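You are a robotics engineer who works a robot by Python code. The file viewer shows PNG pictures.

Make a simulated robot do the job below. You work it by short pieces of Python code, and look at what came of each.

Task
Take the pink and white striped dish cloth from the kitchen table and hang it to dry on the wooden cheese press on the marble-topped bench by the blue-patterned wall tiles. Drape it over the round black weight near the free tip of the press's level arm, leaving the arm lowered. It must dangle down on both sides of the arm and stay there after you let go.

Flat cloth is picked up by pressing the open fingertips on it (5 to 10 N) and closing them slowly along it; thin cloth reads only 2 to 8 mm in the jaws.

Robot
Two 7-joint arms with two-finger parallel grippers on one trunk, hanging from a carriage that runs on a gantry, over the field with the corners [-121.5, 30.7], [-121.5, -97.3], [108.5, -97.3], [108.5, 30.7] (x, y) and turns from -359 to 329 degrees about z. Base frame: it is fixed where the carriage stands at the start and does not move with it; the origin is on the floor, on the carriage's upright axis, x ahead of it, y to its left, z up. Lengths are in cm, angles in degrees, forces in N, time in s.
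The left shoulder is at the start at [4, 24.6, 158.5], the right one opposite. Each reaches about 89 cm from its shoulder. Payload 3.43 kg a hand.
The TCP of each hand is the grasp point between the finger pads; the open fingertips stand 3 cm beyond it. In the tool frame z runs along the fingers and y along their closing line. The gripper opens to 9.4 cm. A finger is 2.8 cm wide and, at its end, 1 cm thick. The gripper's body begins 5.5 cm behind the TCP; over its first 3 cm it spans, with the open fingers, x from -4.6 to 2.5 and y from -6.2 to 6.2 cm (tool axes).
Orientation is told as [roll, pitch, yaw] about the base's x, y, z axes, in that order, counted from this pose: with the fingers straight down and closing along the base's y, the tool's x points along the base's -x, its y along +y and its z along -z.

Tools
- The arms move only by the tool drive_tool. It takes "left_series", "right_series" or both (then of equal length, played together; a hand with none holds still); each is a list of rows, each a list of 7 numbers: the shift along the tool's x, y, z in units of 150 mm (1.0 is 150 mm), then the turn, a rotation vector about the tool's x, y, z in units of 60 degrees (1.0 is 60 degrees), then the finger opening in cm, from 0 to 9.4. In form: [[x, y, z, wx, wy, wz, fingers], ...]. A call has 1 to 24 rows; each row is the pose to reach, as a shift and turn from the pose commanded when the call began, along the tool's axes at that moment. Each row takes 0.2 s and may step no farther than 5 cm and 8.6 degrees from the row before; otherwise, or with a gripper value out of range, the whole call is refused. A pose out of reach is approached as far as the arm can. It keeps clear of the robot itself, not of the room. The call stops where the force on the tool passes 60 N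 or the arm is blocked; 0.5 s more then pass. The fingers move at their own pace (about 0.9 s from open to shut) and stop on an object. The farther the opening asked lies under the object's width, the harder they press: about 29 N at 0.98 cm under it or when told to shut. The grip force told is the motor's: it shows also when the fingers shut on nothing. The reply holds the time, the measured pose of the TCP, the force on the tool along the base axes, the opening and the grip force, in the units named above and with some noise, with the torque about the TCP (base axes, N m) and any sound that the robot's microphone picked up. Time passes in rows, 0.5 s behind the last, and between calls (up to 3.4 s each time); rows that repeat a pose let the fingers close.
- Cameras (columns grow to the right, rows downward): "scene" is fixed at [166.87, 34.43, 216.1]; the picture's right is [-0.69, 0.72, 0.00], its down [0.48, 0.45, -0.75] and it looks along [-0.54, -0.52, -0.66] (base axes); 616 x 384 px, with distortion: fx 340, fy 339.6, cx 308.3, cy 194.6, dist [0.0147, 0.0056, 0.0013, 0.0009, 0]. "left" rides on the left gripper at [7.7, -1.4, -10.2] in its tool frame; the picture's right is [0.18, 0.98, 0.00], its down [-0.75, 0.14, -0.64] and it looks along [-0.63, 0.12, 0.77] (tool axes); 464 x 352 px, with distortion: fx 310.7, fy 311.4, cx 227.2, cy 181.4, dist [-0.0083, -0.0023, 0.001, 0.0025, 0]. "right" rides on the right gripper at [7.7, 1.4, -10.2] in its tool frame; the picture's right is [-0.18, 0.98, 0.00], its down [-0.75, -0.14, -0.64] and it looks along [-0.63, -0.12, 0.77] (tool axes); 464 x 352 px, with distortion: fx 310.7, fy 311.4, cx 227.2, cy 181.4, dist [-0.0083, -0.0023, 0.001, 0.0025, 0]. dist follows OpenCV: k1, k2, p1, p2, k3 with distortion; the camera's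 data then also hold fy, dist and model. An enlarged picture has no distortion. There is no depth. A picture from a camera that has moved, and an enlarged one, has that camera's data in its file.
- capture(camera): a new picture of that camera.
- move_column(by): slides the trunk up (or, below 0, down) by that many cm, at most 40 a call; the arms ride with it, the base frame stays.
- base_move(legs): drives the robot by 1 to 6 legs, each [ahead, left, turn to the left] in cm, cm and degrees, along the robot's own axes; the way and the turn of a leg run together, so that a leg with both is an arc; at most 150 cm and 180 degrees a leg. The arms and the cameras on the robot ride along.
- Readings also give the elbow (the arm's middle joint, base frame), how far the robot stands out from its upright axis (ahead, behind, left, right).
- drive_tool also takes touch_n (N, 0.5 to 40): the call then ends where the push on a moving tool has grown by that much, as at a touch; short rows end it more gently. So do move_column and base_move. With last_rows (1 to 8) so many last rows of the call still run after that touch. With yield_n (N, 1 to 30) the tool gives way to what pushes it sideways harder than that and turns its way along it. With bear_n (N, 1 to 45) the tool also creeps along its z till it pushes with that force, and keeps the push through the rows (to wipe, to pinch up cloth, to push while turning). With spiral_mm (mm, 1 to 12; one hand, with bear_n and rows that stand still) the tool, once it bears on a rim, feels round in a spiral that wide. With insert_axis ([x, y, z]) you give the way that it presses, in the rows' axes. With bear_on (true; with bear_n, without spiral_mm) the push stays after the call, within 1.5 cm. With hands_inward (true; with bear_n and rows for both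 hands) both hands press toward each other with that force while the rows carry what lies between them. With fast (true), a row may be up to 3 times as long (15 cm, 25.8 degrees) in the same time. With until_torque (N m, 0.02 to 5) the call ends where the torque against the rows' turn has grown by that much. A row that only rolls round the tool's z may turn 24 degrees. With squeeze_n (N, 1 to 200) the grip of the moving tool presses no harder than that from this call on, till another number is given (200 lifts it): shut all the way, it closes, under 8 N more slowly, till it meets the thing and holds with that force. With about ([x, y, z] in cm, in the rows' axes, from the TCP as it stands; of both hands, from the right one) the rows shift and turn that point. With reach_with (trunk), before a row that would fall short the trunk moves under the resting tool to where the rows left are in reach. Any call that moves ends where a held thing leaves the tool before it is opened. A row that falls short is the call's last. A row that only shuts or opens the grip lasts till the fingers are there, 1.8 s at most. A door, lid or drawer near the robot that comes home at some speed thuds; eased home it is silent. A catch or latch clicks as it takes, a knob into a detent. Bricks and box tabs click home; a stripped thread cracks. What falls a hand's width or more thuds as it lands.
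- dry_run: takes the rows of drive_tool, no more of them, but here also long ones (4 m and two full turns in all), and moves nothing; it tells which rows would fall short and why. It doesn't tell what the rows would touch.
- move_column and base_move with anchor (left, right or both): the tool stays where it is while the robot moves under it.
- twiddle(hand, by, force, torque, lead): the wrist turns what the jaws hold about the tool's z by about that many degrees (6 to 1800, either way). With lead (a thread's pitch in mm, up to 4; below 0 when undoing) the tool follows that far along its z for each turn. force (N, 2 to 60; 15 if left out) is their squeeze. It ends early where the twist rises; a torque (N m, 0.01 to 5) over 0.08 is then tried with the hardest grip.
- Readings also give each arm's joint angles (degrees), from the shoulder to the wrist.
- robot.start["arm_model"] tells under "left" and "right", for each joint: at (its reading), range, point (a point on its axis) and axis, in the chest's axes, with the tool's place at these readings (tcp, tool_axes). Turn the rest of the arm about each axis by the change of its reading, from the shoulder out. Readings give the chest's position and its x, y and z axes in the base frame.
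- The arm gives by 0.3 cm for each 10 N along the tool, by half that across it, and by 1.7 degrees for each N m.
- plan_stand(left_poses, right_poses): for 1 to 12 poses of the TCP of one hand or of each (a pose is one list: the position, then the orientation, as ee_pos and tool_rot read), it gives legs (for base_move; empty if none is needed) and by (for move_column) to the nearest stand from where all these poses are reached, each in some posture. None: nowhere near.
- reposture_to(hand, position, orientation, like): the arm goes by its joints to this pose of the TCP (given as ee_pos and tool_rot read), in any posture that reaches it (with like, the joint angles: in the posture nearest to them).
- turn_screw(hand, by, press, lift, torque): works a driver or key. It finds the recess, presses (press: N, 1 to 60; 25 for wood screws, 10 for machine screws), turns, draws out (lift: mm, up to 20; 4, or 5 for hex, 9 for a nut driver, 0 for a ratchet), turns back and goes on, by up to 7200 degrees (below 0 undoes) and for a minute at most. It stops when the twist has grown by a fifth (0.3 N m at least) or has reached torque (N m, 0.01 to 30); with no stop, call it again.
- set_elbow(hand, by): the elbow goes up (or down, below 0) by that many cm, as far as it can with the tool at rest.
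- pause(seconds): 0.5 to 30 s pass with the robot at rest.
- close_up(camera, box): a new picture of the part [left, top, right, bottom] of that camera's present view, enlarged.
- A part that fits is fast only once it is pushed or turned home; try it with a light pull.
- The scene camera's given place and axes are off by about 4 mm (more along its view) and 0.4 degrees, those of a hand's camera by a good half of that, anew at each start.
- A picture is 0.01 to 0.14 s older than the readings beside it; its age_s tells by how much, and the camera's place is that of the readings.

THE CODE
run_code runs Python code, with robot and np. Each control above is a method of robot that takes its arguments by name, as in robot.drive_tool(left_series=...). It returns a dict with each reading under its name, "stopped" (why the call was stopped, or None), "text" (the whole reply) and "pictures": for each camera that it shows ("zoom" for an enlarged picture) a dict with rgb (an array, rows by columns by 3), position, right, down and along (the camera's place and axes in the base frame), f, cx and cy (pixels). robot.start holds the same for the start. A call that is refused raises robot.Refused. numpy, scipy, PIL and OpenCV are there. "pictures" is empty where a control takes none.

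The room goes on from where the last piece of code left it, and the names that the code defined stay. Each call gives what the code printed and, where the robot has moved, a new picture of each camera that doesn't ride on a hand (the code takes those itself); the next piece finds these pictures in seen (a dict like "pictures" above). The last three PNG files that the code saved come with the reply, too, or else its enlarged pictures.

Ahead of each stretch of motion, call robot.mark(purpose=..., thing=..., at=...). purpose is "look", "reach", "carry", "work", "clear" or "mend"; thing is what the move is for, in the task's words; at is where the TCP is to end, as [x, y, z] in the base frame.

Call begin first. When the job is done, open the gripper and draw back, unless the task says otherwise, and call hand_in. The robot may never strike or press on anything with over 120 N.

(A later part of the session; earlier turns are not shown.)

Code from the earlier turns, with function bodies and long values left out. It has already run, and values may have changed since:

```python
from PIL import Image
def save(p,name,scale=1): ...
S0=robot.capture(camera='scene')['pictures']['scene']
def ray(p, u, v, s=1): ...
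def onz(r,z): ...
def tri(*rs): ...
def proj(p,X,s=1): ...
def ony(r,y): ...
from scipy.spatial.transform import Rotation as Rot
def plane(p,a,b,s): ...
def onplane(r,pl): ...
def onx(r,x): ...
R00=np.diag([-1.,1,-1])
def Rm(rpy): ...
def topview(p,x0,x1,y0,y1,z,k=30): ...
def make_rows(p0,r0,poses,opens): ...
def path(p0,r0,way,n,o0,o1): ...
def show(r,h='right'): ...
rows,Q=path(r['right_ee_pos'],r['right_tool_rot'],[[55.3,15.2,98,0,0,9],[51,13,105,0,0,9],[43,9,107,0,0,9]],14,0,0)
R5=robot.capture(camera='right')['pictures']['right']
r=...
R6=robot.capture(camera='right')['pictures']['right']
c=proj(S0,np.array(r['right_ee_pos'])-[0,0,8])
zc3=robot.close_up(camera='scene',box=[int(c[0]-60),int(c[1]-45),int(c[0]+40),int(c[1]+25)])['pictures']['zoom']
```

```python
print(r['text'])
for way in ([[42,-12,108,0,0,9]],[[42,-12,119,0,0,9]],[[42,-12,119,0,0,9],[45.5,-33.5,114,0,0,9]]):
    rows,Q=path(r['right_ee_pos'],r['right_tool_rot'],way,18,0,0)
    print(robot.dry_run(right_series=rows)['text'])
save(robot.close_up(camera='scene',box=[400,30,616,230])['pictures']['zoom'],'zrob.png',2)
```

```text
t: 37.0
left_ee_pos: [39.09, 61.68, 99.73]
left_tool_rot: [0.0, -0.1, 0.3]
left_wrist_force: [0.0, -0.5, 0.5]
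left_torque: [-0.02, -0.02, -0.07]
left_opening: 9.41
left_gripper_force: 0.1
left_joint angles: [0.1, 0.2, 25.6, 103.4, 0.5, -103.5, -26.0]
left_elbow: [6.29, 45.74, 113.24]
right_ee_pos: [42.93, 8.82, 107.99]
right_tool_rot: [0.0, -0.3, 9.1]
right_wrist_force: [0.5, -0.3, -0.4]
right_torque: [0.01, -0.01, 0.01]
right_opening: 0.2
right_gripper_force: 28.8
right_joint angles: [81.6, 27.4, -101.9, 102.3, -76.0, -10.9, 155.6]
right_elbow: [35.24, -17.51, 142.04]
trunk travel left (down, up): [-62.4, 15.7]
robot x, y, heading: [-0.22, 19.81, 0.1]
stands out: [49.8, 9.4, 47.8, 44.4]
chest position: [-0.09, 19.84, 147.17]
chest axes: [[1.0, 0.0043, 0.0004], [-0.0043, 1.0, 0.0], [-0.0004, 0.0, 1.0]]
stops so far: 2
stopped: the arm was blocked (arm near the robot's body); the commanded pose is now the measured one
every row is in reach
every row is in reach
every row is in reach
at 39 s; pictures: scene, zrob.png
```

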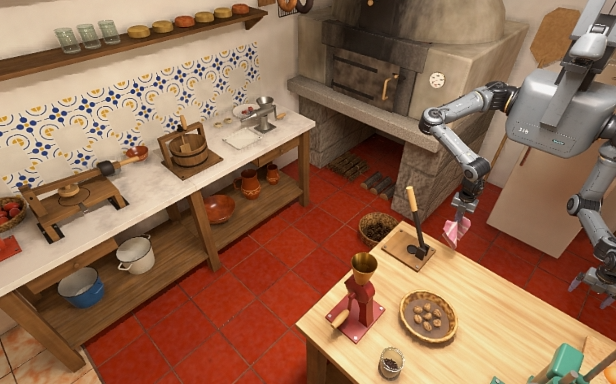

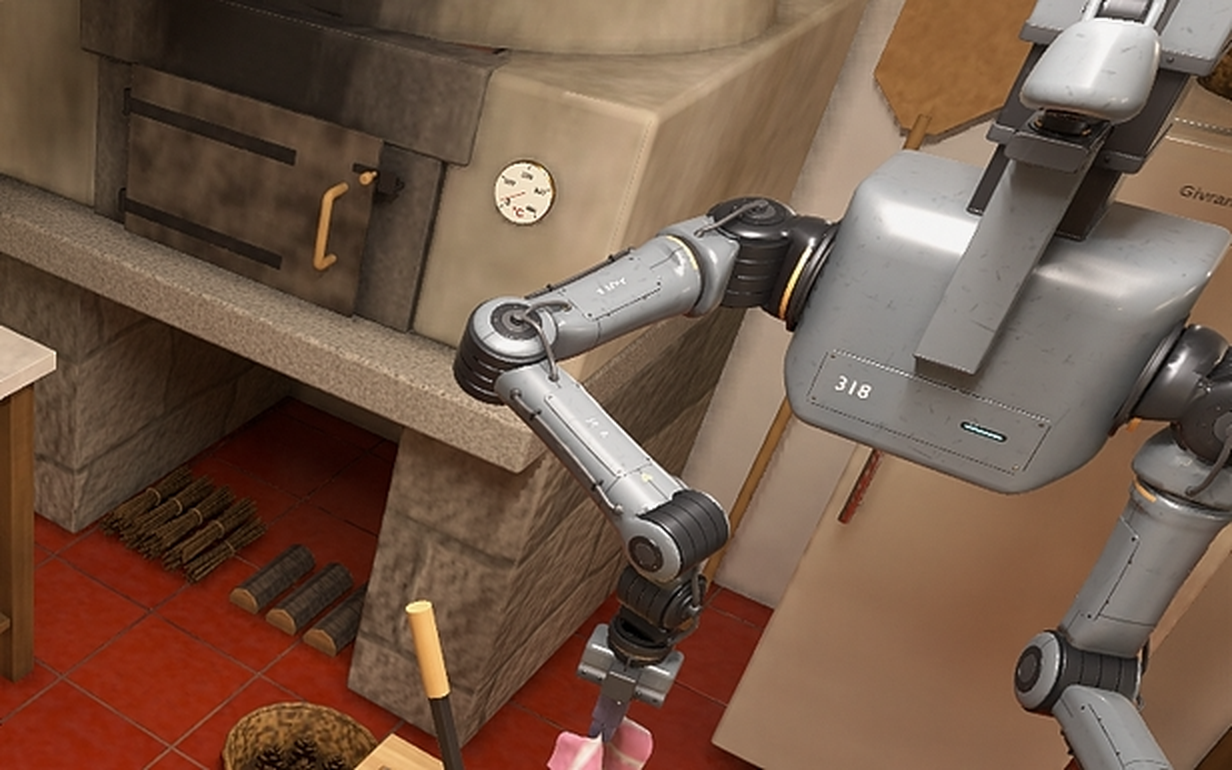

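```python
rows,Q=path(r['right_ee_pos'],r['right_tool_rot'],[[42,-12,118,0,0,9]],10,0,0)
r=robot.drive_tool(right_series=rows); show(r)
if r['stopped'] is None and r['right_opening']>0.1:
    x,y,h=r['robot x, y, heading']
    y1=-68.0
    d=np.array([99-x,-88-y1]); a=np.radians(4.5)
    dl=np.array([[np.cos(a),-np.sin(a)],[np.sin(a),np.cos(a)]])@d
    r=robot.base_move(legs=[[0,float(y1-y),0],[float(dl[0]),float(dl[1]),-9]]); show(r); print(r['left_ee_pos'])
R6=robot.capture(camera='right')['pictures']['right']; save(R6,'r6.png',2)
c=proj(S0,np.array(r['right_ee_pos'])-[0,0,8]); print(c)
zc3=robot.close_up(camera='scene',box=[int(c[0]-60),int(c[1]-45),int(c[0]+40),int(c[1]+25)])['pictures']['zoom']; save(zc3,'zc2.png',2)
```

```text
stopped None t 41.2
right_ee_pos [41.88, -11.78, 118.05]
right_tool_rot [-0.2, 0.2, 9.1]
right_wrist_force [0.8, -0.4, 0.7]
right_torque [0.03, 0.01, -0.02]
right_opening 0.2
right_gripper_force 28.9
right_joint angles [108.3, 58.8, -118.1, 116.5, -75.2, 3.0, 136.8]
right_elbow [23.5, -31.91, 151.91]
robot x, y, heading [-0.21, 19.81, 0.1]
chest position [-0.11, 19.85, 147.18]
stopped stopped in leg 1: the robot was blocked (base on something outside, right, 1.92 m up); the commanded pose is now the measured one t 49.5
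right_ee_pos [42.62, -85.91, 117.93]
right_tool_rot [-0.3, 0.2, 9.4]
right_wrist_force [-0.3, 0.6, 0.7]
right_torque [0.02, 0.0, 0.03]
right_opening 0.2
right_gripper_force 29.4
right_joint angles [108.3, 58.8, -118.0, 116.4, -75.2, 3.0, 136.9]
right_elbow [24.36, -106.55, 151.96]
robot x, y, heading [0.33, -54.27, 0.7]
chest position [0.43, -54.61, 147.13]
[39.31, -12.49, 99.69]
[306.19 136.92]
at 50 s; pictures: scene, r6.png, zc2.png
```

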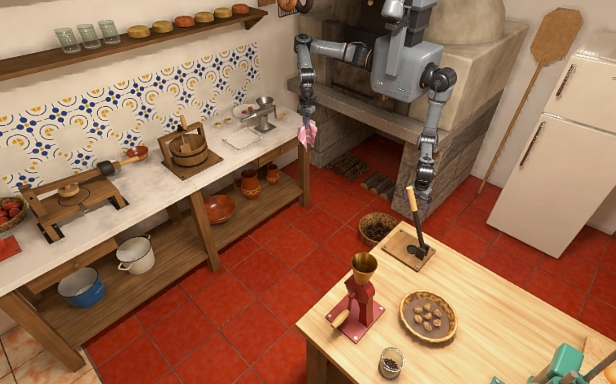

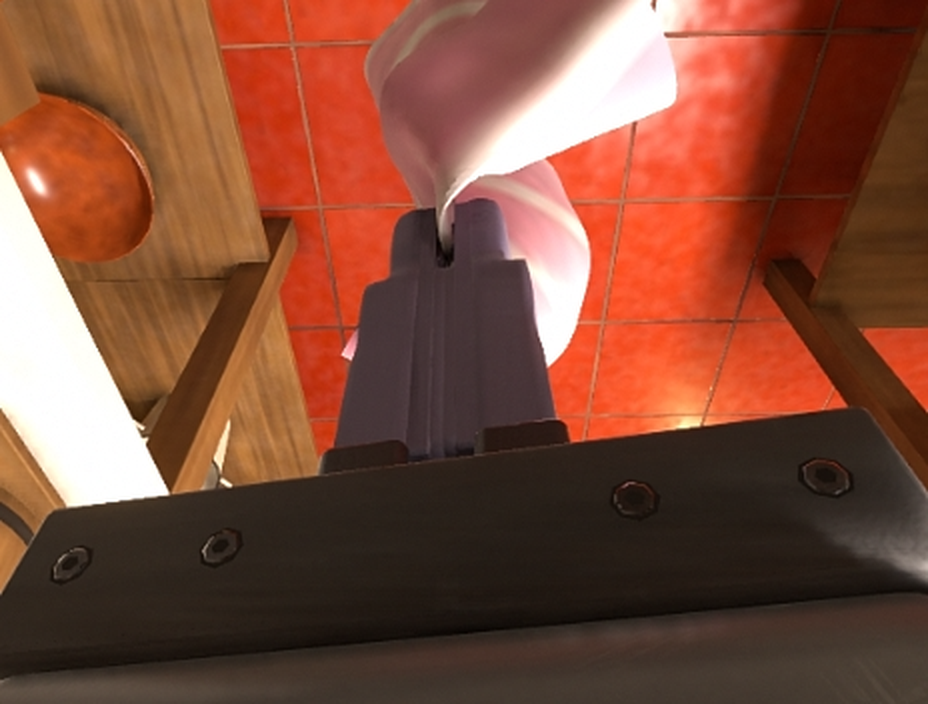

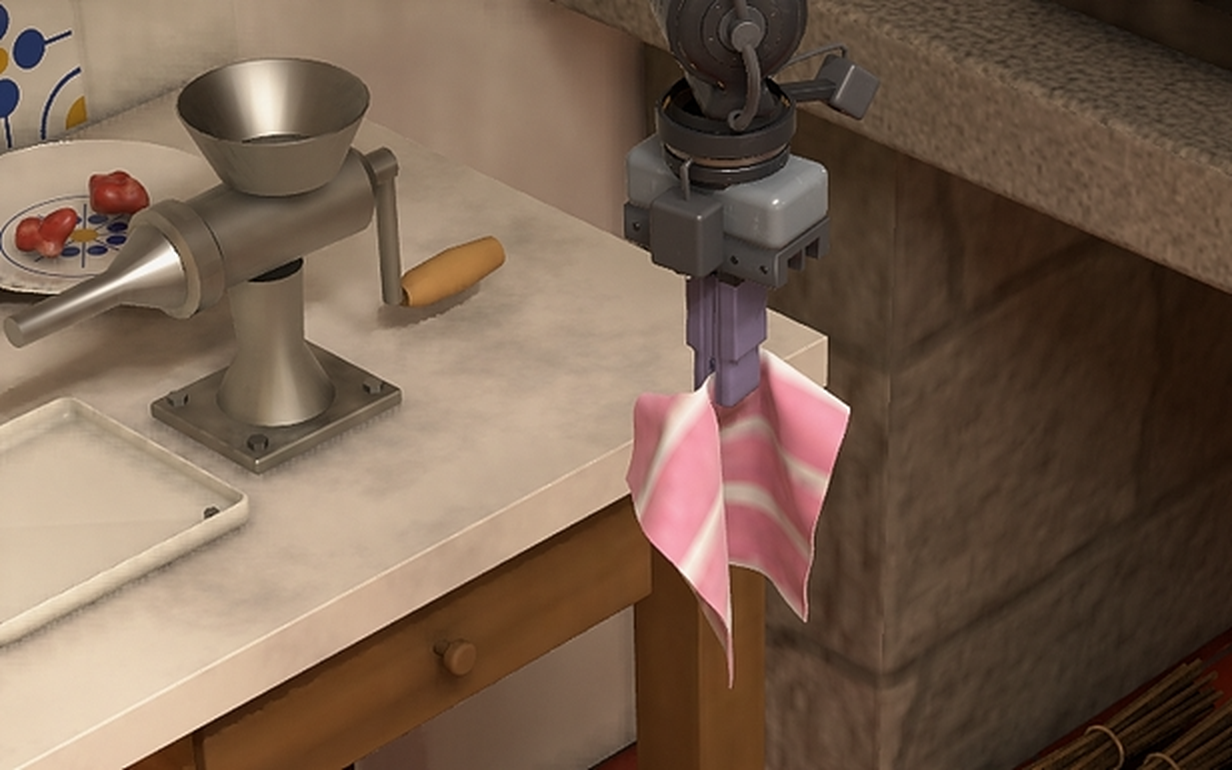

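```python
print(r['text'])
zt=robot.close_up(camera='scene',box=[250,0,470,130])['pictures']['zoom']; save(zt,'zt.png',2)
zt2=robot.close_up(camera='scene',box=[250,0,350,62])['pictures']['zoom']; save(zt2,'zt2.png',2)
Image.fromarray(np.asarray(S0['rgb']).astype(np.uint8)[:130,250:470]).resize((1232,728),Image.LANCZOS).save('s0top.png')
for uv in [(575,15),(610,15),(741,5)]:
    print([onx(ray(S0,*uv,2),x) for x in (-20,-10,0,10)])
print(proj(S0,[0,-65,192]),proj(S0,[0,-65,175]),proj(S0,[50,-65,180]),proj(S0,[99,-88,185]))
```

```text
t: 49.5
left_ee_pos: [39.31, -12.49, 99.69]
left_tool_rot: [0.0, -0.1, 0.6]
left_wrist_force: [-0.1, -0.1, 0.7]
left_torque: [0.01, 0.02, -0.01]
left_opening: 9.41
left_gripper_force: 0.1
left_joint angles: [0.1, 0.2, 25.5, 103.2, 0.5, -103.4, -26.0]
left_elbow: [7.12, -28.08, 113.07]
right_ee_pos: [42.62, -85.91, 117.93]
right_tool_rot: [-0.3, 0.2, 9.4]
right_wrist_force: [-0.3, 0.6, 0.7]
right_torque: [0.02, 0.0, 0.03]
right_opening: 0.2
right_gripper_force: 29.4
right_joint angles: [108.3, 58.8, -118.0, 116.4, -75.2, 3.0, 136.9]
right_elbow: [24.36, -106.55, 151.96]
trunk travel left (down, up): [-62.4, 15.7]
robot x, y, heading: [0.33, -54.27, 0.7]
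stands out: [47.4, 9.4, 47.8, 60.1]
chest position: [0.43, -54.61, 147.13]
chest axes: [[1.0, 0.0098, 0.0], [-0.0098, 1.0, 0.0], [0.0, 0.0, 1.0]]
stops so far: 3
stopped in leg 1: the robot was blocked (base on something outside, right, 1.92 m up); the commanded pose is now the measured one
[array([ -20.  , -164.93,  156.28]), array([ -10.  , -154.26,  159.48]), array([   0.  , -143.59,  162.68]), array([  10.  , -132.92,  165.88])]
[array([ -20.  , -147.41,  158.93]), array([ -10.  , -137.68,  161.99]), array([   0.  , -127.95,  165.05]), array([  10.  , -118.22,  168.11])]
[array([-20.  , -94.11, 169.51]), array([-10.  , -87.23, 172.01]), array([  0.  , -80.35, 174.5 ]), array([ 10.  , -73.47, 176.99])]
[402.17 -35.47] [395.69   6.02] [329.93  14.13] [190.77  12.71]
at 53 s; pictures: zt.png, zt2.png, s0top.png
```

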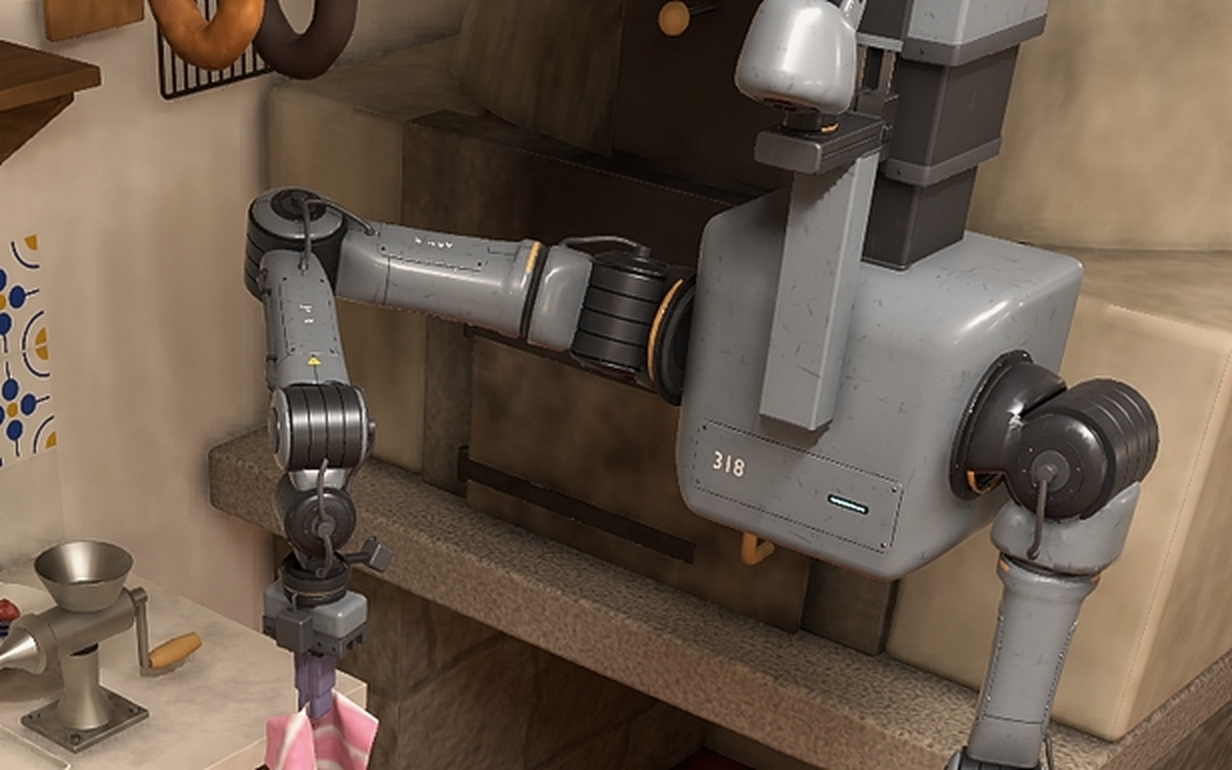

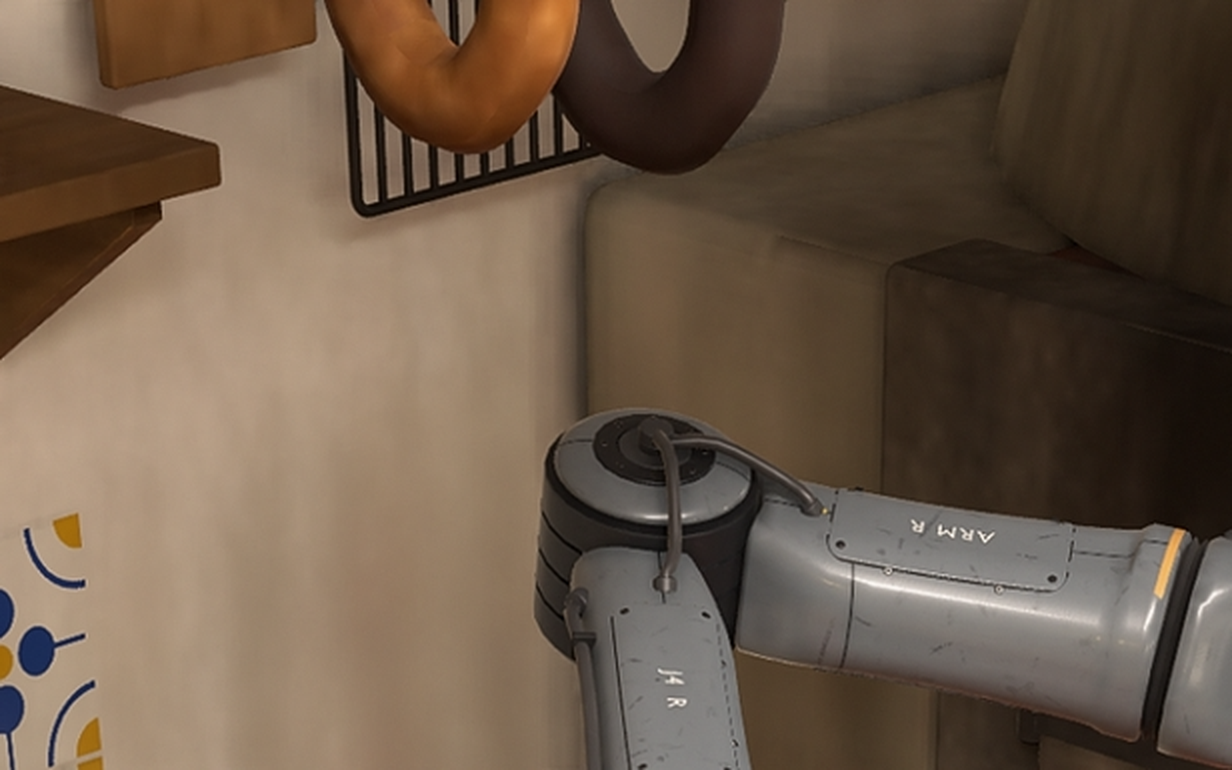

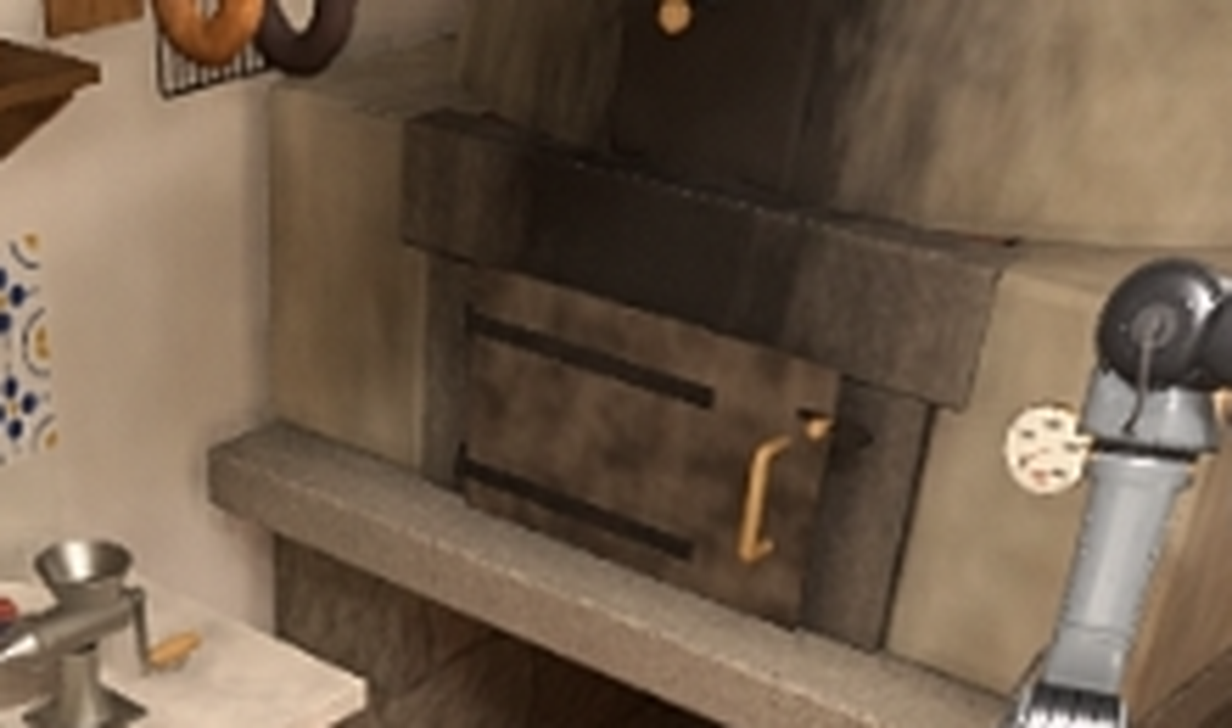

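```python
p0=np.array(r['left_ee_pos']); r0=np.array(r['left_tool_rot'])
w0=p0-19*Rm(r0)[:,2]; w1=np.array([38.5,-35.5,116.0]); r1=np.array([0,-125,-12.0])
n=22; t=np.arange(1,n+1)/n; u=0.7*(0.5-0.5*np.cos(np.pi*t))+0.3*t
poses=[]
for a in u:
    rr=r0+(r1-r0)*a; poses.append((w0+(w1-w0)*min(1,a*1.0)**0.7+19*Rm(rr)[:,2],rr))
rowsL=make_rows(p0,r0,poses,[9.4]*n)
print(np.array([np.r_[p,q] for p,q in poses]))
print(robot.dry_run(left_series=rowsL)['text'])
print([ony(ray(zt2,*uv,2),-67) for uv in [(470,152),(670,173)]])
```

```text
[[  39.98  -13.82   99.55    0.     -2.25    0.38]
 [  40.94  -14.97   99.48    0.     -5.28    0.08]
 [  42.18  -16.17   99.5     0.     -9.16   -0.31]
 [  43.66  -17.46   99.67    0.    -13.85   -0.79]
 [  45.34  -18.84  100.03    0.    -19.29   -1.34]
 [  47.17  -20.29  100.65    0.    -25.41   -1.95]
 [  49.06  -21.82  101.56    0.    -32.1    -2.63]
 [  50.94  -23.41  102.79    0.    -39.28   -3.35]
 [  52.71  -25.05  104.34    0.    -46.83   -4.11]
 [  54.28  -26.69  106.18    0.    -54.63   -4.9 ]
 [  55.58  -28.33  108.28    0.    -62.55   -5.7 ]
 [  56.55  -29.92  110.54    0.    -70.47   -6.5 ]
 [  57.17  -31.42  112.89    0.    -78.27   -7.29]
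 [  57.44  -32.82  115.24    0.    -85.82   -8.05]
 [  57.4   -34.09  117.5     0.    -93.     -8.77]
 [  57.09  -35.2   119.59    0.    -99.69   -9.45]
 [  56.59  -36.16  121.47    0.   -105.81  -10.06]
 [  55.97  -36.96  123.1     0.   -111.25  -10.61]
 [  55.31  -37.6   124.45    0.   -115.94  -11.09]
 [  54.68  -38.11  125.53    0.   -119.82  -11.48]
 [  54.13  -38.48  126.34    0.   -122.85  -11.78]
 [  53.72  -38.74  126.9     0.   -125.    -12.  ]]
left hand would fall short: row 6 (row 6: the arm would meet the robot's body; short by 0.7 cm and 2.0 degrees; another posture of the arm reaches the last pose; with reach_with the robot looks for a place from which the rows are in reach)
[array([ 71.45, -67.  , 184.03]), array([ 62.87, -67.  , 182.  ])]
at 53 s; pictures: scene
```

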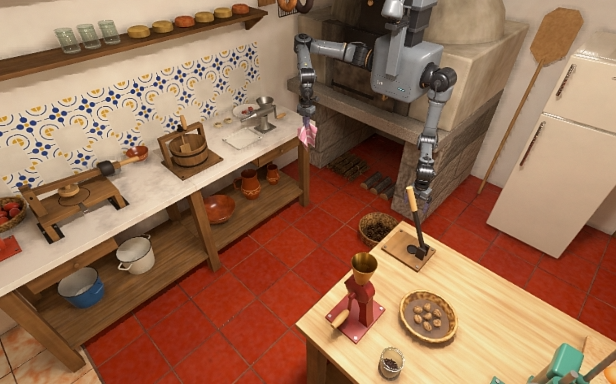

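```python
def lookrows(w1,r1,pw,n=22):
    t=np.arange(1,n+1)/n; u=0.7*(0.5-0.5*np.cos(np.pi*t))+0.3*t
    poses=[]
    for a in u:
        rr=r0+(np.array(r1)-r0)*a; poses.append((w0+(np.array(w1)-w0)*a**pw+19*Rm(rr)[:,2],rr))
    return make_rows(p0,r0,poses,[9.4]*n),poses
for w1,r1,pw in [([42,-34,118],[0,-125,-10],1),([40,-34,116],[0,-125,-10],1),([44,-34,118],[0,-125,0],1)]:
    print(w1,r1,robot.dry_run(left_series=lookrows(w1,r1,pw)[0])['text'])
print(np.array([np.r_[p,q] for p,q in lookrows([42,-34,118],[0,-125,-10],1)[1]]))
```

```text
[42, -34, 118] [0, -125, -10] left hand would fall short: row 6 (row 6: the arm would meet the robot's body; short by 0.6 cm and 2.0 degrees; another posture of the arm reaches the last pose; with reach_with the robot looks for a place from which the rows are in reach)
[40, -34, 116] [0, -125, -10] left hand would fall short: row 6 (row 6: the arm would meet the robot's body; short by 0.9 cm and 2.0 degrees; another posture of the arm reaches the last pose; with reach_with the robot looks for a place from which the rows are in reach)
[44, -34, 118] [0, -125, 0] left hand would fall short: row 7 (row 7: the arm would meet the robot's body; short by 2.7 cm and 6.0 degrees; another posture of the arm reaches the last pose; with reach_with the robot looks for a place from which the rows are in reach)
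[[  40.07  -12.85   99.69    0.     -2.25    0.42]
 [  41.14  -13.38   99.74    0.     -5.28    0.16]
 [  42.5   -14.06   99.88    0.     -9.16   -0.17]
 [  44.13  -14.9   100.17    0.    -13.85   -0.57]
 [  45.97  -15.91  100.65    0.    -19.29   -1.03]
 [  47.98  -17.07  101.39    0.    -25.41   -1.55]
 [  50.07  -18.37  102.42    0.    -32.1    -2.12]
 [  52.15  -19.81  103.77    0.    -39.28   -2.73]
 [  54.13  -21.35  105.43    0.    -46.83   -3.37]
 [  55.92  -22.97  107.39    0.    -54.63   -4.03]
 [  57.44  -24.63  109.59    0.    -62.55   -4.7 ]
 [  58.64  -26.29  111.95    0.    -70.47   -5.37]
 [  59.48  -27.91  114.4     0.    -78.27   -6.03]
 [  59.97  -29.46  116.83    0.    -85.82   -6.67]
 [  60.12  -30.89  119.17    0.    -93.     -7.28]
 [  60.    -32.2   121.34    0.    -99.69   -7.85]
 [  59.67  -33.36  123.28    0.   -105.81   -8.37]
 [  59.2   -34.35  124.96    0.   -111.25   -8.83]
 [  58.67  -35.18  126.36    0.   -115.94   -9.23]
 [  58.14  -35.85  127.48    0.   -119.82   -9.56]
 [  57.68  -36.35  128.32    0.   -122.85   -9.82]
 [  57.33  -36.7   128.9     0.   -125.    -10.  ]]
at 53 s; pictures: scene
```

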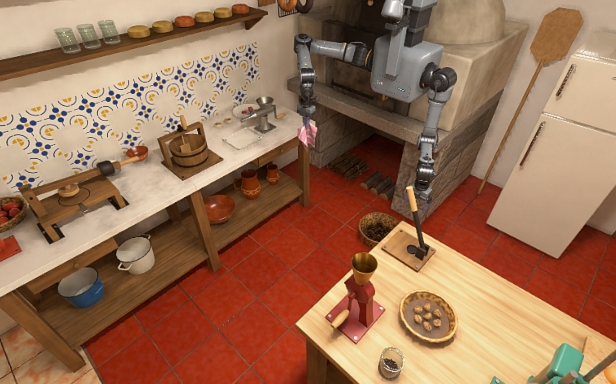

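```python
AM=robot.start['arm_model']
def fk(hand,q,chest,axes):
    m=AM[hand]; R=np.eye(3); t=np.zeros(3); pts=[]
    for a,p,ax,qq in zip(m['at'],m['point'],m['axis'],q):
        p=np.array(p); ax=np.array(ax)/np.linalg.norm(ax)
        pts.append(R@p+t)
        Rj=Rot.from_rotvec(ax*np.radians(qq-a)).as_matrix()
        t=R@(p-Rj@p)+t; R=R@Rj
    C=np.array(axes).T; c=np.array(chest)
    return C@(R@np.array(m['tcp'])+t)+c, C@R@np.array(m['tool_axes']).T, [C@p+c for p in pts]
def rpy(R): return Rot.from_matrix(R@R00).as_euler('xyz',degrees=True)
q0=np.array(r['left_joint angles']); ch,axs=r['chest position'],r['chest axes']
print(fk('left',q0,ch,axs)[0],r['left_ee_pos'])
q1=np.array([0,0,-16,103,0,22,0.])
lev=np.linspace([57.2,1.8,95.5],[57.2,-11,123.3],30)
for a in np.linspace(0,1,11):
    p,R,pts=fk('left',q0+(q1-q0)*a,ch,axs)
    cs=[p+R@np.array([x,y,z]) for x,z in [(-1.4,3),(1.4,3),(-1.4,-1),(-4.6,-5.5),(-4.6,-12),(-5,-19)] for y in (-6.5,0,6.5)]
    print(round(a,1),p,rpy(R),round(min(np.linalg.norm(lev-c,axis=1).min() for c in cs),1))
pL,RL,_=fk('left',q1,ch,axs)
```

```text
[ 39.25 -12.65  99.57] [39.31, -12.49, 99.69]
0.0 [ 39.25 -12.65  99.57] [0.01 0.03 0.54] 13.2
0.1 [ 44.2  -13.68  99.99] [  5.05 -11.42  -1.57] 10.3
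0.2 [ 48.99 -15.41 101.29] [  9.43 -23.22  -4.61] 8.0
0.3 [ 53.35 -17.86 103.4 ] [ 13.51 -35.28  -8.59] 7.3
0.4 [ 57.04 -20.97 106.23] [ 17.81 -47.49 -13.76] 8.4
0.5 [ 59.83 -24.62 109.64] [ 23.42 -59.74 -21.06] 10.2
0.6 [ 61.57 -28.66 113.48] [ 34.01 -71.76 -34.03] 12.5
0.7 [ 62.14 -32.88 117.54] [ 72.02 -81.77 -75.04] 15.8
0.8 [ 61.5  -37.07 121.65] [ 152.62  -78.75 -159.21] 19.5
0.9 [ 59.69 -41.   125.61] [173.7  -67.37 175.57] 23.2
1.0 [ 56.81 -44.49 129.22] [179.99 -55.   164.57] 26.3
at 53 s; pictures: none, as the robot has not moved
```

```python
robot.mark(purpose='look',thing='overhead obstacle on the way to the cheese press',at=[float(v) for v in pL])
r=robot.reposture_to(hand='left',position=[float(v) for v in pL],orientation=[float(v) for v in rpy(RL)],like=[float(v) for v in q1]); show(r,'left')
L7=robot.capture(camera='left')['pictures']['left']; save(L7,'l7.png',2)
print({k:v for k,v in L7.items() if k!='rgb'})
```

```text
stopped None t 56.5
left_ee_pos [56.74, -44.58, 129.2]
left_tool_rot [-179.8, -55.2, 164.5]
left_wrist_force [0.4, -0.6, -0.2]
left_torque [0.0, -0.02, 0.01]
left_opening 9.41
left_gripper_force 0.0
left_joint angles [0.0, -0.1, -16.4, 103.1, 0.5, 21.8, -0.1]
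left_elbow [7.05, -30.68, 113.28]
robot x, y, heading [0.33, -54.27, 0.7]
chest position [0.43, -54.61, 147.1]
{'position': array([ 52.62, -45.04, 117.2 ]), 'right': array([ 0.36,  0.92, -0.15]), 'down': array([-0.89,  0.39,  0.25]), 'along': array([0.29, 0.05, 0.96]), 'f': 310.7, 'cx': 227.2, 'cy': 181.4, 'fy': 311.4, 'dist': array([-0.01, -0.  ,  0.  ,  0.  ,  0.  ]), 'model': 'radial', 'age_s': 0.036}
at 56 s; pictures: scene, l7.png
```

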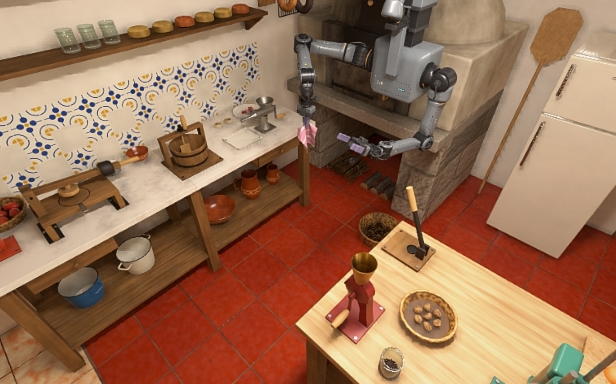

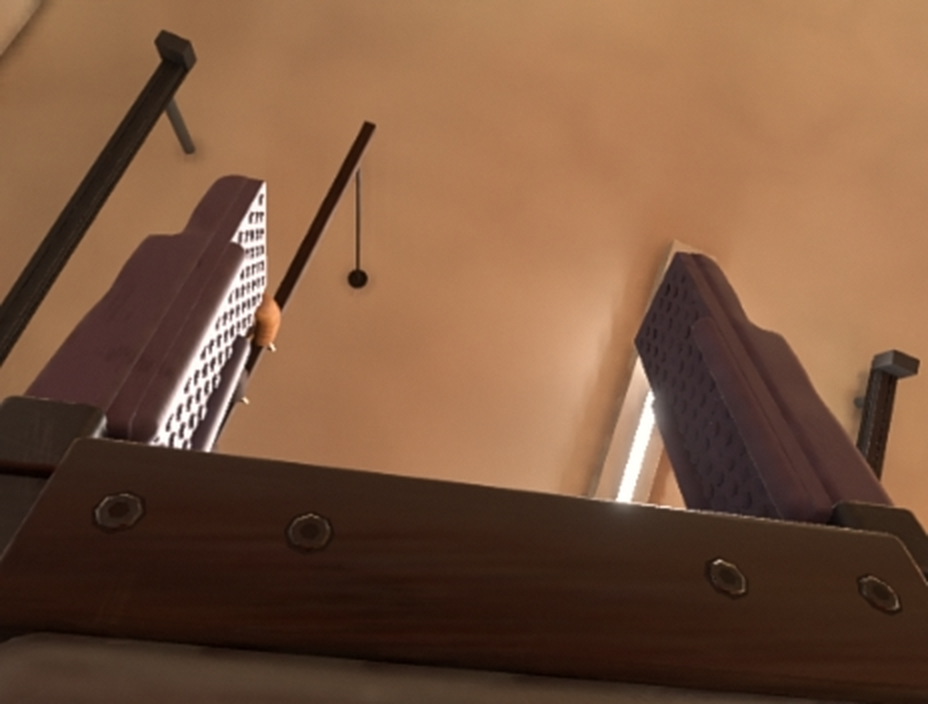

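```python
print('sausage',tri(ray(zt2,470,120,2),ray(L7,266,322,2)))
for y in (-65,-66,-67,-68,-70):
    print(y,'end',ony(ray(L7,370,123,2),y),'mid',ony(ray(L7,281,296,2),y),'cord',ony(ray(L7,358,170,2),y),'ceil',ony(ray(L7,358,279,2),y))
print('rail',[ (ony(ray(L7,175,55,2),y)) for y in (-110,-115,-120)])
print('lamp',onz(ray(L7,677,241,2),290),onz(ray(L7,600,490,2),290))
save(robot.close_up(camera='left',box=[90,40,230,230])['pictures']['zoom'],'zl.png',2)
```

```text
sausage (array([ 70.95, -64.66, 185.92]), [2.057284493219461, 2.0572844932194876])
-65 end [102.87 -65.   193.  ] mid [ 74.87 -65.   193.14] cord [ 98.84 -65.   199.06] ceil [ 99.24 -65.   241.92]
-66 end [105.39 -66.   196.8 ] mid [ 75.98 -66.   196.94] cord [101.16 -66.   203.17] ceil [101.58 -66.   248.17]
-67 end [107.91 -67.   200.6 ] mid [ 77.1  -67.   200.75] cord [103.47 -67.   207.27] ceil [103.91 -67.   254.42]
-68 end [110.43 -68.   204.4 ] mid [ 78.21 -68.   204.55] cord [105.79 -68.   211.37] ceil [106.25 -68.   260.67]
-70 end [115.46 -70.   211.99] mid [ 80.44 -70.   212.16] cord [110.42 -70.   219.57] ceil [110.92 -70.   273.16]
rail [array([ 117.7 , -110.  ,  220.26]), array([ 122.71, -115.  ,  228.19]), array([ 127.72, -120.  ,  236.12])]
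lamp [172.71  15.25 290.  ] [ 87.    15.18 290.  ]
at 56 s; pictures: zl.png
```

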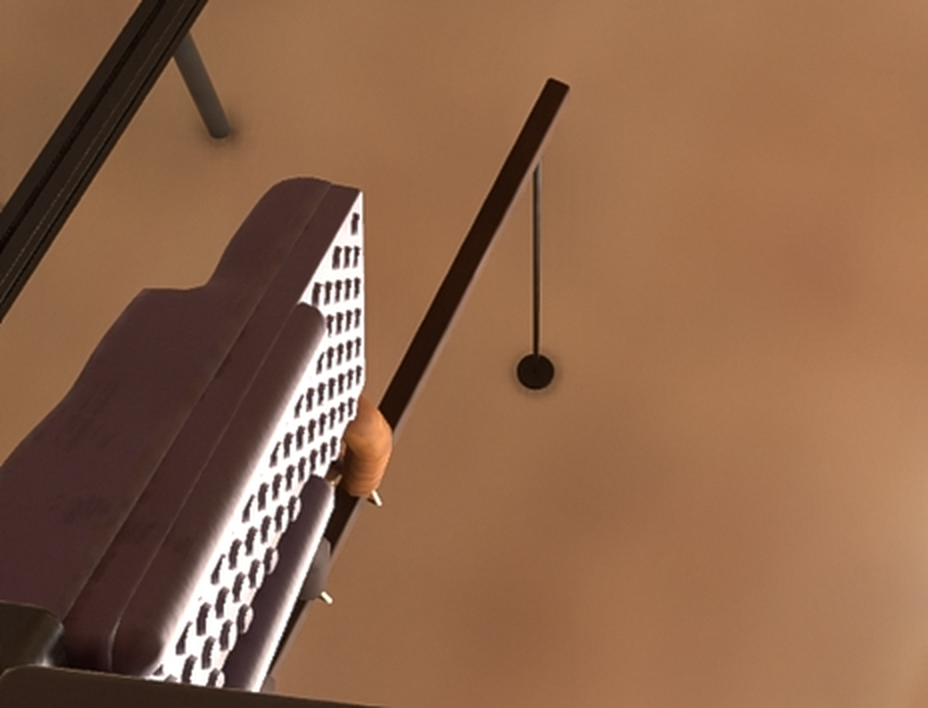

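```python
for z in (172,175,178,181,184):
    print(z,onz(ray(zt,1045,37,2),z),onz(ray(zt,915,67,2),z))
save(robot.close_up(camera='scene',box=[370,0,450,50])['pictures']['zoom'],'zl.png',2)
# dry run in robot-relative terms for a stand at (107.5,-52)
off=np.array([107.5-0.33,-52+54.27,0])
def tcp_for_tip(tip,rr): return np.array(tip)-3*Rm(rr)[:,2]
print(Rm([-30,0,0])[:,2])
for tilt in (25,30,35,40):
    rr=[-tilt,0,0]
    way=[list(tcp_for_tip([135.5,-132,114],rr)-off)+rr,list(tcp_for_tip([135.5,-144,113],rr)-off)+rr,list(tcp_for_tip([135.5,-150.5,110.5],rr)-off)+rr]
    rows,Q=path(r['right_ee_pos'],r['right_tool_rot'],way,24,0,0)
    print(tilt,robot.dry_run(right_series=rows)['text'])
```

```text
172 [-27.71 -56.74 172.  ] [ -9.18 -59.81 172.  ]
175 [-14.47 -50.54 175.  ] [  2.8 -53.4 175. ]
178 [ -1.24 -44.34 178.  ] [ 14.77 -46.99 178.  ]
181 [ 12.   -38.13 181.  ] [ 26.75 -40.58 181.  ]
184 [ 25.24 -31.93 184.  ] [ 38.73 -34.17 184.  ]
[ 0.   -0.5  -0.87]
25 right hand would fall short: row 8, 9, 10, 11, 12, 13, 14, 15, 16, 17, 18, 19, 20, 21, 22, 23, 24 (row 8: joint 3, 5 at its end (1 is at the shoulder); short by 1.2 cm and 1.0 degrees; the last pose is in reach with the trunk moved by -5.0 cm; with reach_with the robot looks for a place from which the rows are in reach)
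30 right hand would fall short: row 8, 9, 10, 11, 12, 13, 14, 15, 16, 17, 18, 19, 20, 21, 22, 23, 24 (row 8: joint 3, 5 at its end (1 is at the shoulder); short by 1.2 cm and 1.0 degrees; another posture of the arm reaches the last pose; with reach_with the robot looks for a place from which the rows are in reach)
35 right hand would fall short: row 8, 9, 10, 11, 12, 13, 14, 15, 16, 17, 18, 19, 20, 21, 22, 23, 24 (row 8: joint 3, 5 at its end (1 is at the shoulder); short by 1.3 cm and 1.0 degrees; another posture of the arm reaches the last pose; with reach_with the robot looks for a place from which the rows are in reach)
40 right hand would fall short: row 8, 9, 10, 11, 12, 13, 14, 15, 16, 17, 18, 19, 20, 21, 22, 23, 24 (row 8: joint 3, 5 at its end (1 is at the shoulder); short by 1.3 cm and 1.0 degrees; another posture of the arm reaches the last pose; with reach_with the robot looks for a place from which the rows are in reach)
at 56 s; pictures: scene, zl.png
```

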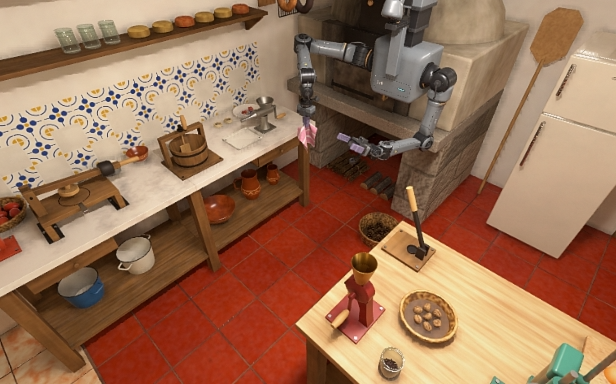

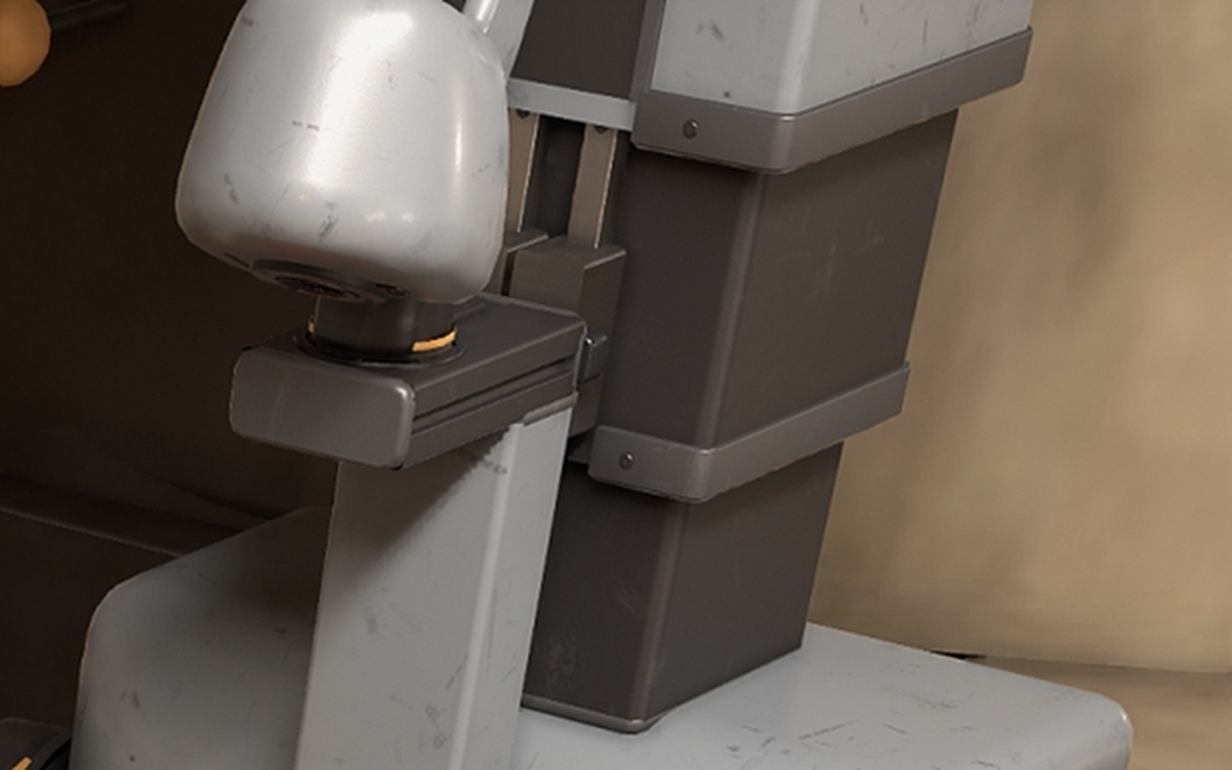

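```python
from scipy.optimize import least_squares
rng_=np.array(AM['right']['range'])
def ik(p,rr,q_like,chest,axes=np.eye(3),w=0.002):
    Rt=Rm(rr)
    def f(q):
        pp,R,_=fk('right',q,chest,axes)
        return np.r_[pp-p,Rot.from_matrix(Rt.T@R).as_rotvec(degrees=True)*0.5,w*(q-q_like)]
    s=least_squares(f,np.clip(q_like,rng_[:,0]+1,rng_[:,1]-1),bounds=(rng_[:,0],rng_[:,1]))
    return s.x,np.linalg.norm(s.fun[:6])
qn=np.array(r['right_joint angles']); chs=[108,-53.3,147.1]
for like in (qn,np.array([70,70,-90,50,-50,0,100.]),np.array([30,60,30,50,0,-40,-60.]),np.array([40,60,-40,50,-30,-30,30.])):
  print('like',like)
  for tilt in (15,20,25,30):
    for tip in ([135.5,-130,116],[135.5,-149,110.5]):
        rr=[-tilt,0,0]; q,e=ik(tcp_for_tip(tip,rr),rr,like,chs)
        print(tilt,tip,q.round(0),round(e,2),fk('right',q,chs,np.eye(3))[2][3].round(0))
```

```text
like [ 108.3   58.8 -118.   116.5  -75.2    3.   136.9]
15 [135.5, -130, 116] [ 103.  100. -104.   80.  -84.  -16.   69.] 0.0 [ 109. -112.  146.]
15 [135.5, -149, 110.5] [  61.   66. -147.    2.  -20.   59.   90.] 1.35 [ 124. -108.  137.]
20 [135.5, -130, 116] [ 102.  102. -103.   85.  -82.  -21.   73.] 0.0 [ 108. -112.  146.]
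20 [135.5, -149, 110.5] [  61.   64. -147.    2.  -23.   54.   89.] 0.07 [ 125. -108.  137.]
25 [135.5, -130, 116] [ 100.  103. -104.   90.  -81.  -27.   76.] 0.0 [ 108. -112.  146.]
25 [135.5, -149, 110.5] [  86.   72. -147.   25.  -39.   28.   71.] 0.0 [ 124. -110.  144.]
30 [135.5, -130, 116] [  99.  103. -104.   94.  -79.  -32.   79.] 0.0 [ 107. -112.  146.]
30 [135.5, -149, 110.5] [  97.   77. -147.   36.  -41.   13.   68.] 0.0 [ 122. -110.  146.]
like [ 70.  70. -90.  50. -50.   0. 100.]
15 [135.5, -130, 116] [ 71. 100. -79.  82. -78. -10.  72.] 0.0 [ 109. -112.  149.]
15 [135.5, -149, 110.5] [  61.   66. -147.    2.  -20.   59.   90.] 1.35 [ 124. -108.  137.]
20 [135.5, -130, 116] [ 70. 101. -80.  87. -76. -15.  76.] 0.0 [ 109. -112.  149.]
20 [135.5, -149, 110.5] [  61.   64. -147.    2.  -23.   54.   89.] 0.07 [ 125. -108.  137.]
25 [135.5, -130, 116] [ 69. 102. -81.  91. -74. -20.  79.] 0.0 [ 108. -112.  149.]
25 [135.5, -149, 110.5] [  77.   70. -132.   17.  -44.   28.   63.] 0.0 [ 125. -109.  142.]
30 [135.5, -130, 116] [ 68. 103. -81.  95. -73. -26.  82.] 0.0 [ 108. -112.  149.]
30 [135.5, -149, 110.5] [  75.   78. -107.   30.  -50.    3.   52.] 0.0 [ 121. -110.  144.]
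like [ 30.  60.  30.  50.   0. -40. -60.]
15 [135.5, -130, 116] [   9.   31.   56.   93.    5. -111.  -64.] 0.0 [118. -98. 120.]
15 [135.5, -149, 110.5] [ 46.  64.  36.  10.  -0. -68. -68.] 0.75 [ 123. -109.  140.]
20 [135.5, -130, 116] [   5.   30.   54.   96.    5. -107.  -62.] 0.0 [116. -97. 119.]
20 [135.5, -149, 110.5] [ 31.  59.  44.  26.  -4. -71. -62.] 0.0 [ 122. -108.  135.]
25 [135.5, -130, 116] [   2.   29.   53.   99.    6. -104.  -59.] 0.0 [115. -97. 119.]
25 [135.5, -149, 110.5] [ 22.  53.  49.  38.  -3. -71. -62.] 0.0 [ 121. -107.  131.]
30 [135.5, -130, 116] [  -3.   29.   50.  102.    7. -100.  -56.] 0.0 [113. -96. 119.]
30 [135.5, -149, 110.5] [ 17.  50.  50.  46.  -0. -70. -61.] 0.0 [ 120. -105.  129.]
like [ 40.  60. -40.  50. -30. -30.  30.]
15 [135.5, -130, 116] [ 40. 103. -58.  84. -70.  -3.  76.] 0.0 [ 110. -112.  152.]
15 [135.5, -149, 110.5] [ 46.  64.  35.  10.  -0. -68. -68.] 0.75 [ 123. -109.  140.]
20 [135.5, -130, 116] [ 39. 104. -59.  89. -68.  -9.  80.] 0.0 [ 110. -111.  152.]
20 [135.5, -149, 110.5] [ 46.  68.  20.   6. -25. -59. -40.] 0.01 [ 123. -110.  141.]
25 [135.5, -130, 116] [ 39. 105. -59.  93. -67. -14.  83.] 0.0 [ 109. -111.  153.]
25 [135.5, -149, 110.5] [ 48.  70.  -9.   7. -45. -42.  -9.] 0.01 [ 123. -110.  141.]
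30 [135.5, -130, 116] [ 37. 105. -60.  96. -66. -20.  87.] 0.0 [ 110. -111.  153.]
30 [135.5, -149, 110.5] [ 39.  76. -37.  24. -54. -22.  25.] 0.0 [ 120. -110.  141.]
at 56 s; pictures: none, as the robot has not moved
```

```python
rr=[-22,0,0]
qA,e=ik(tcp_for_tip([135.5,-132,117],rr),rr,np.array([20,50,30,90,0,-90,-40.]),chs); print(qA,e)
for a in np.linspace(0,1,11):
    p,R,pts=fk('right',qn+(qA-qn)*a,chs,np.eye(3)); print(round(a,1),p,rpy(R),pts[3])
```

```text
[   7.61   31.19   56.77   93.77   -3.85 -105.18  -56.36] 0.0004909163839579052
0.0 [149.91 -85.16 117.98] [-0.19  0.17  8.88] [ 131.37 -105.47  151.97]
0.1 [158.33 -77.67 121.81] [ -1.43 -19.63  29.81] [ 133.34 -104.3   149.62]
0.2 [165.21 -71.65 128.36] [-14.19 -36.97  49.55] [ 134.75 -103.22  146.76]
0.3 [170.62 -69.34 136.54] [-37.32 -47.08  69.81] [ 135.5  -102.26  143.48]
0.4 [174.63 -72.23 144.35] [-61.29 -49.    83.16] [ 135.5  -101.43  139.87]
0.5 [176.91 -80.45 149.51] [-75.07 -47.24  81.45] [ 134.69 -100.75  136.07]
0.6 [176.57 -92.65 150.23] [-75.84 -44.56  65.96] [ 133.01 -100.16  132.22]
0.7 [ 172.49 -106.32  146.02] [-66.22 -38.74  43.27] [130.41 -99.64 128.47]
0.8 [ 163.92 -118.62  137.97] [-52.38 -27.6   22.19] [126.89 -99.1  125.03]
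0.9 [ 151.13 -127.19  128.35] [-37.82 -13.15   7.73] [122.5  -98.48 122.11]
1.0 [ 135.5  -130.88  119.78] [-22.   0.  -0.] [117.36 -97.69 119.94]
at 56 s; pictures: none, as the robot has not moved
```

```python
robot.mark(purpose='carry',thing='pink and white striped dish cloth',at=[135.7,-146,114])
x,y,h=r['robot x, y, heading']
def leg(dx,dy,h):
    a=np.radians(-h); return [float(dx*np.cos(a)-dy*np.sin(a)),float(dx*np.sin(a)+dy*np.cos(a)),0]
r=robot.base_move(legs=[leg(4,-47.5-y,0.6),leg(107.8-x-4,-5,0.6)]); show(r); print(r['left_ee_pos'])
R6=robot.capture(camera='right')['pictures']['right']; save(R6,'r6.png',2)
c=proj(S0,np.array(r['right_ee_pos'])-[0,0,8]); print(c)
zc3=robot.close_up(camera='scene',box=[int(c[0]-50),int(c[1]-45),int(c[0]+50),int(c[1]+25)])['pictures']['zoom']; save(zc3,'zc2.png',2)
```

```text
stopped None t 62.5
right_ee_pos [148.63, -85.29, 118.04]
right_tool_rot [-0.1, 0.2, 8.7]
right_wrist_force [0.5, 0.1, -0.5]
right_torque [0.03, -0.01, -0.03]
right_opening 0.2
right_gripper_force 28.7
right_joint angles [108.3, 58.8, -118.0, 116.5, -75.2, 3.0, 136.9]
right_elbow [130.04, -105.38, 152.09]
robot x, y, heading [107.1, -53.36, -0.0]
chest position [106.58, -53.32, 147.04]
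[163.07, -44.0, 129.29]
[130.48 234.82]
at 63 s; pictures: scene, r6.png, zc2.png
```

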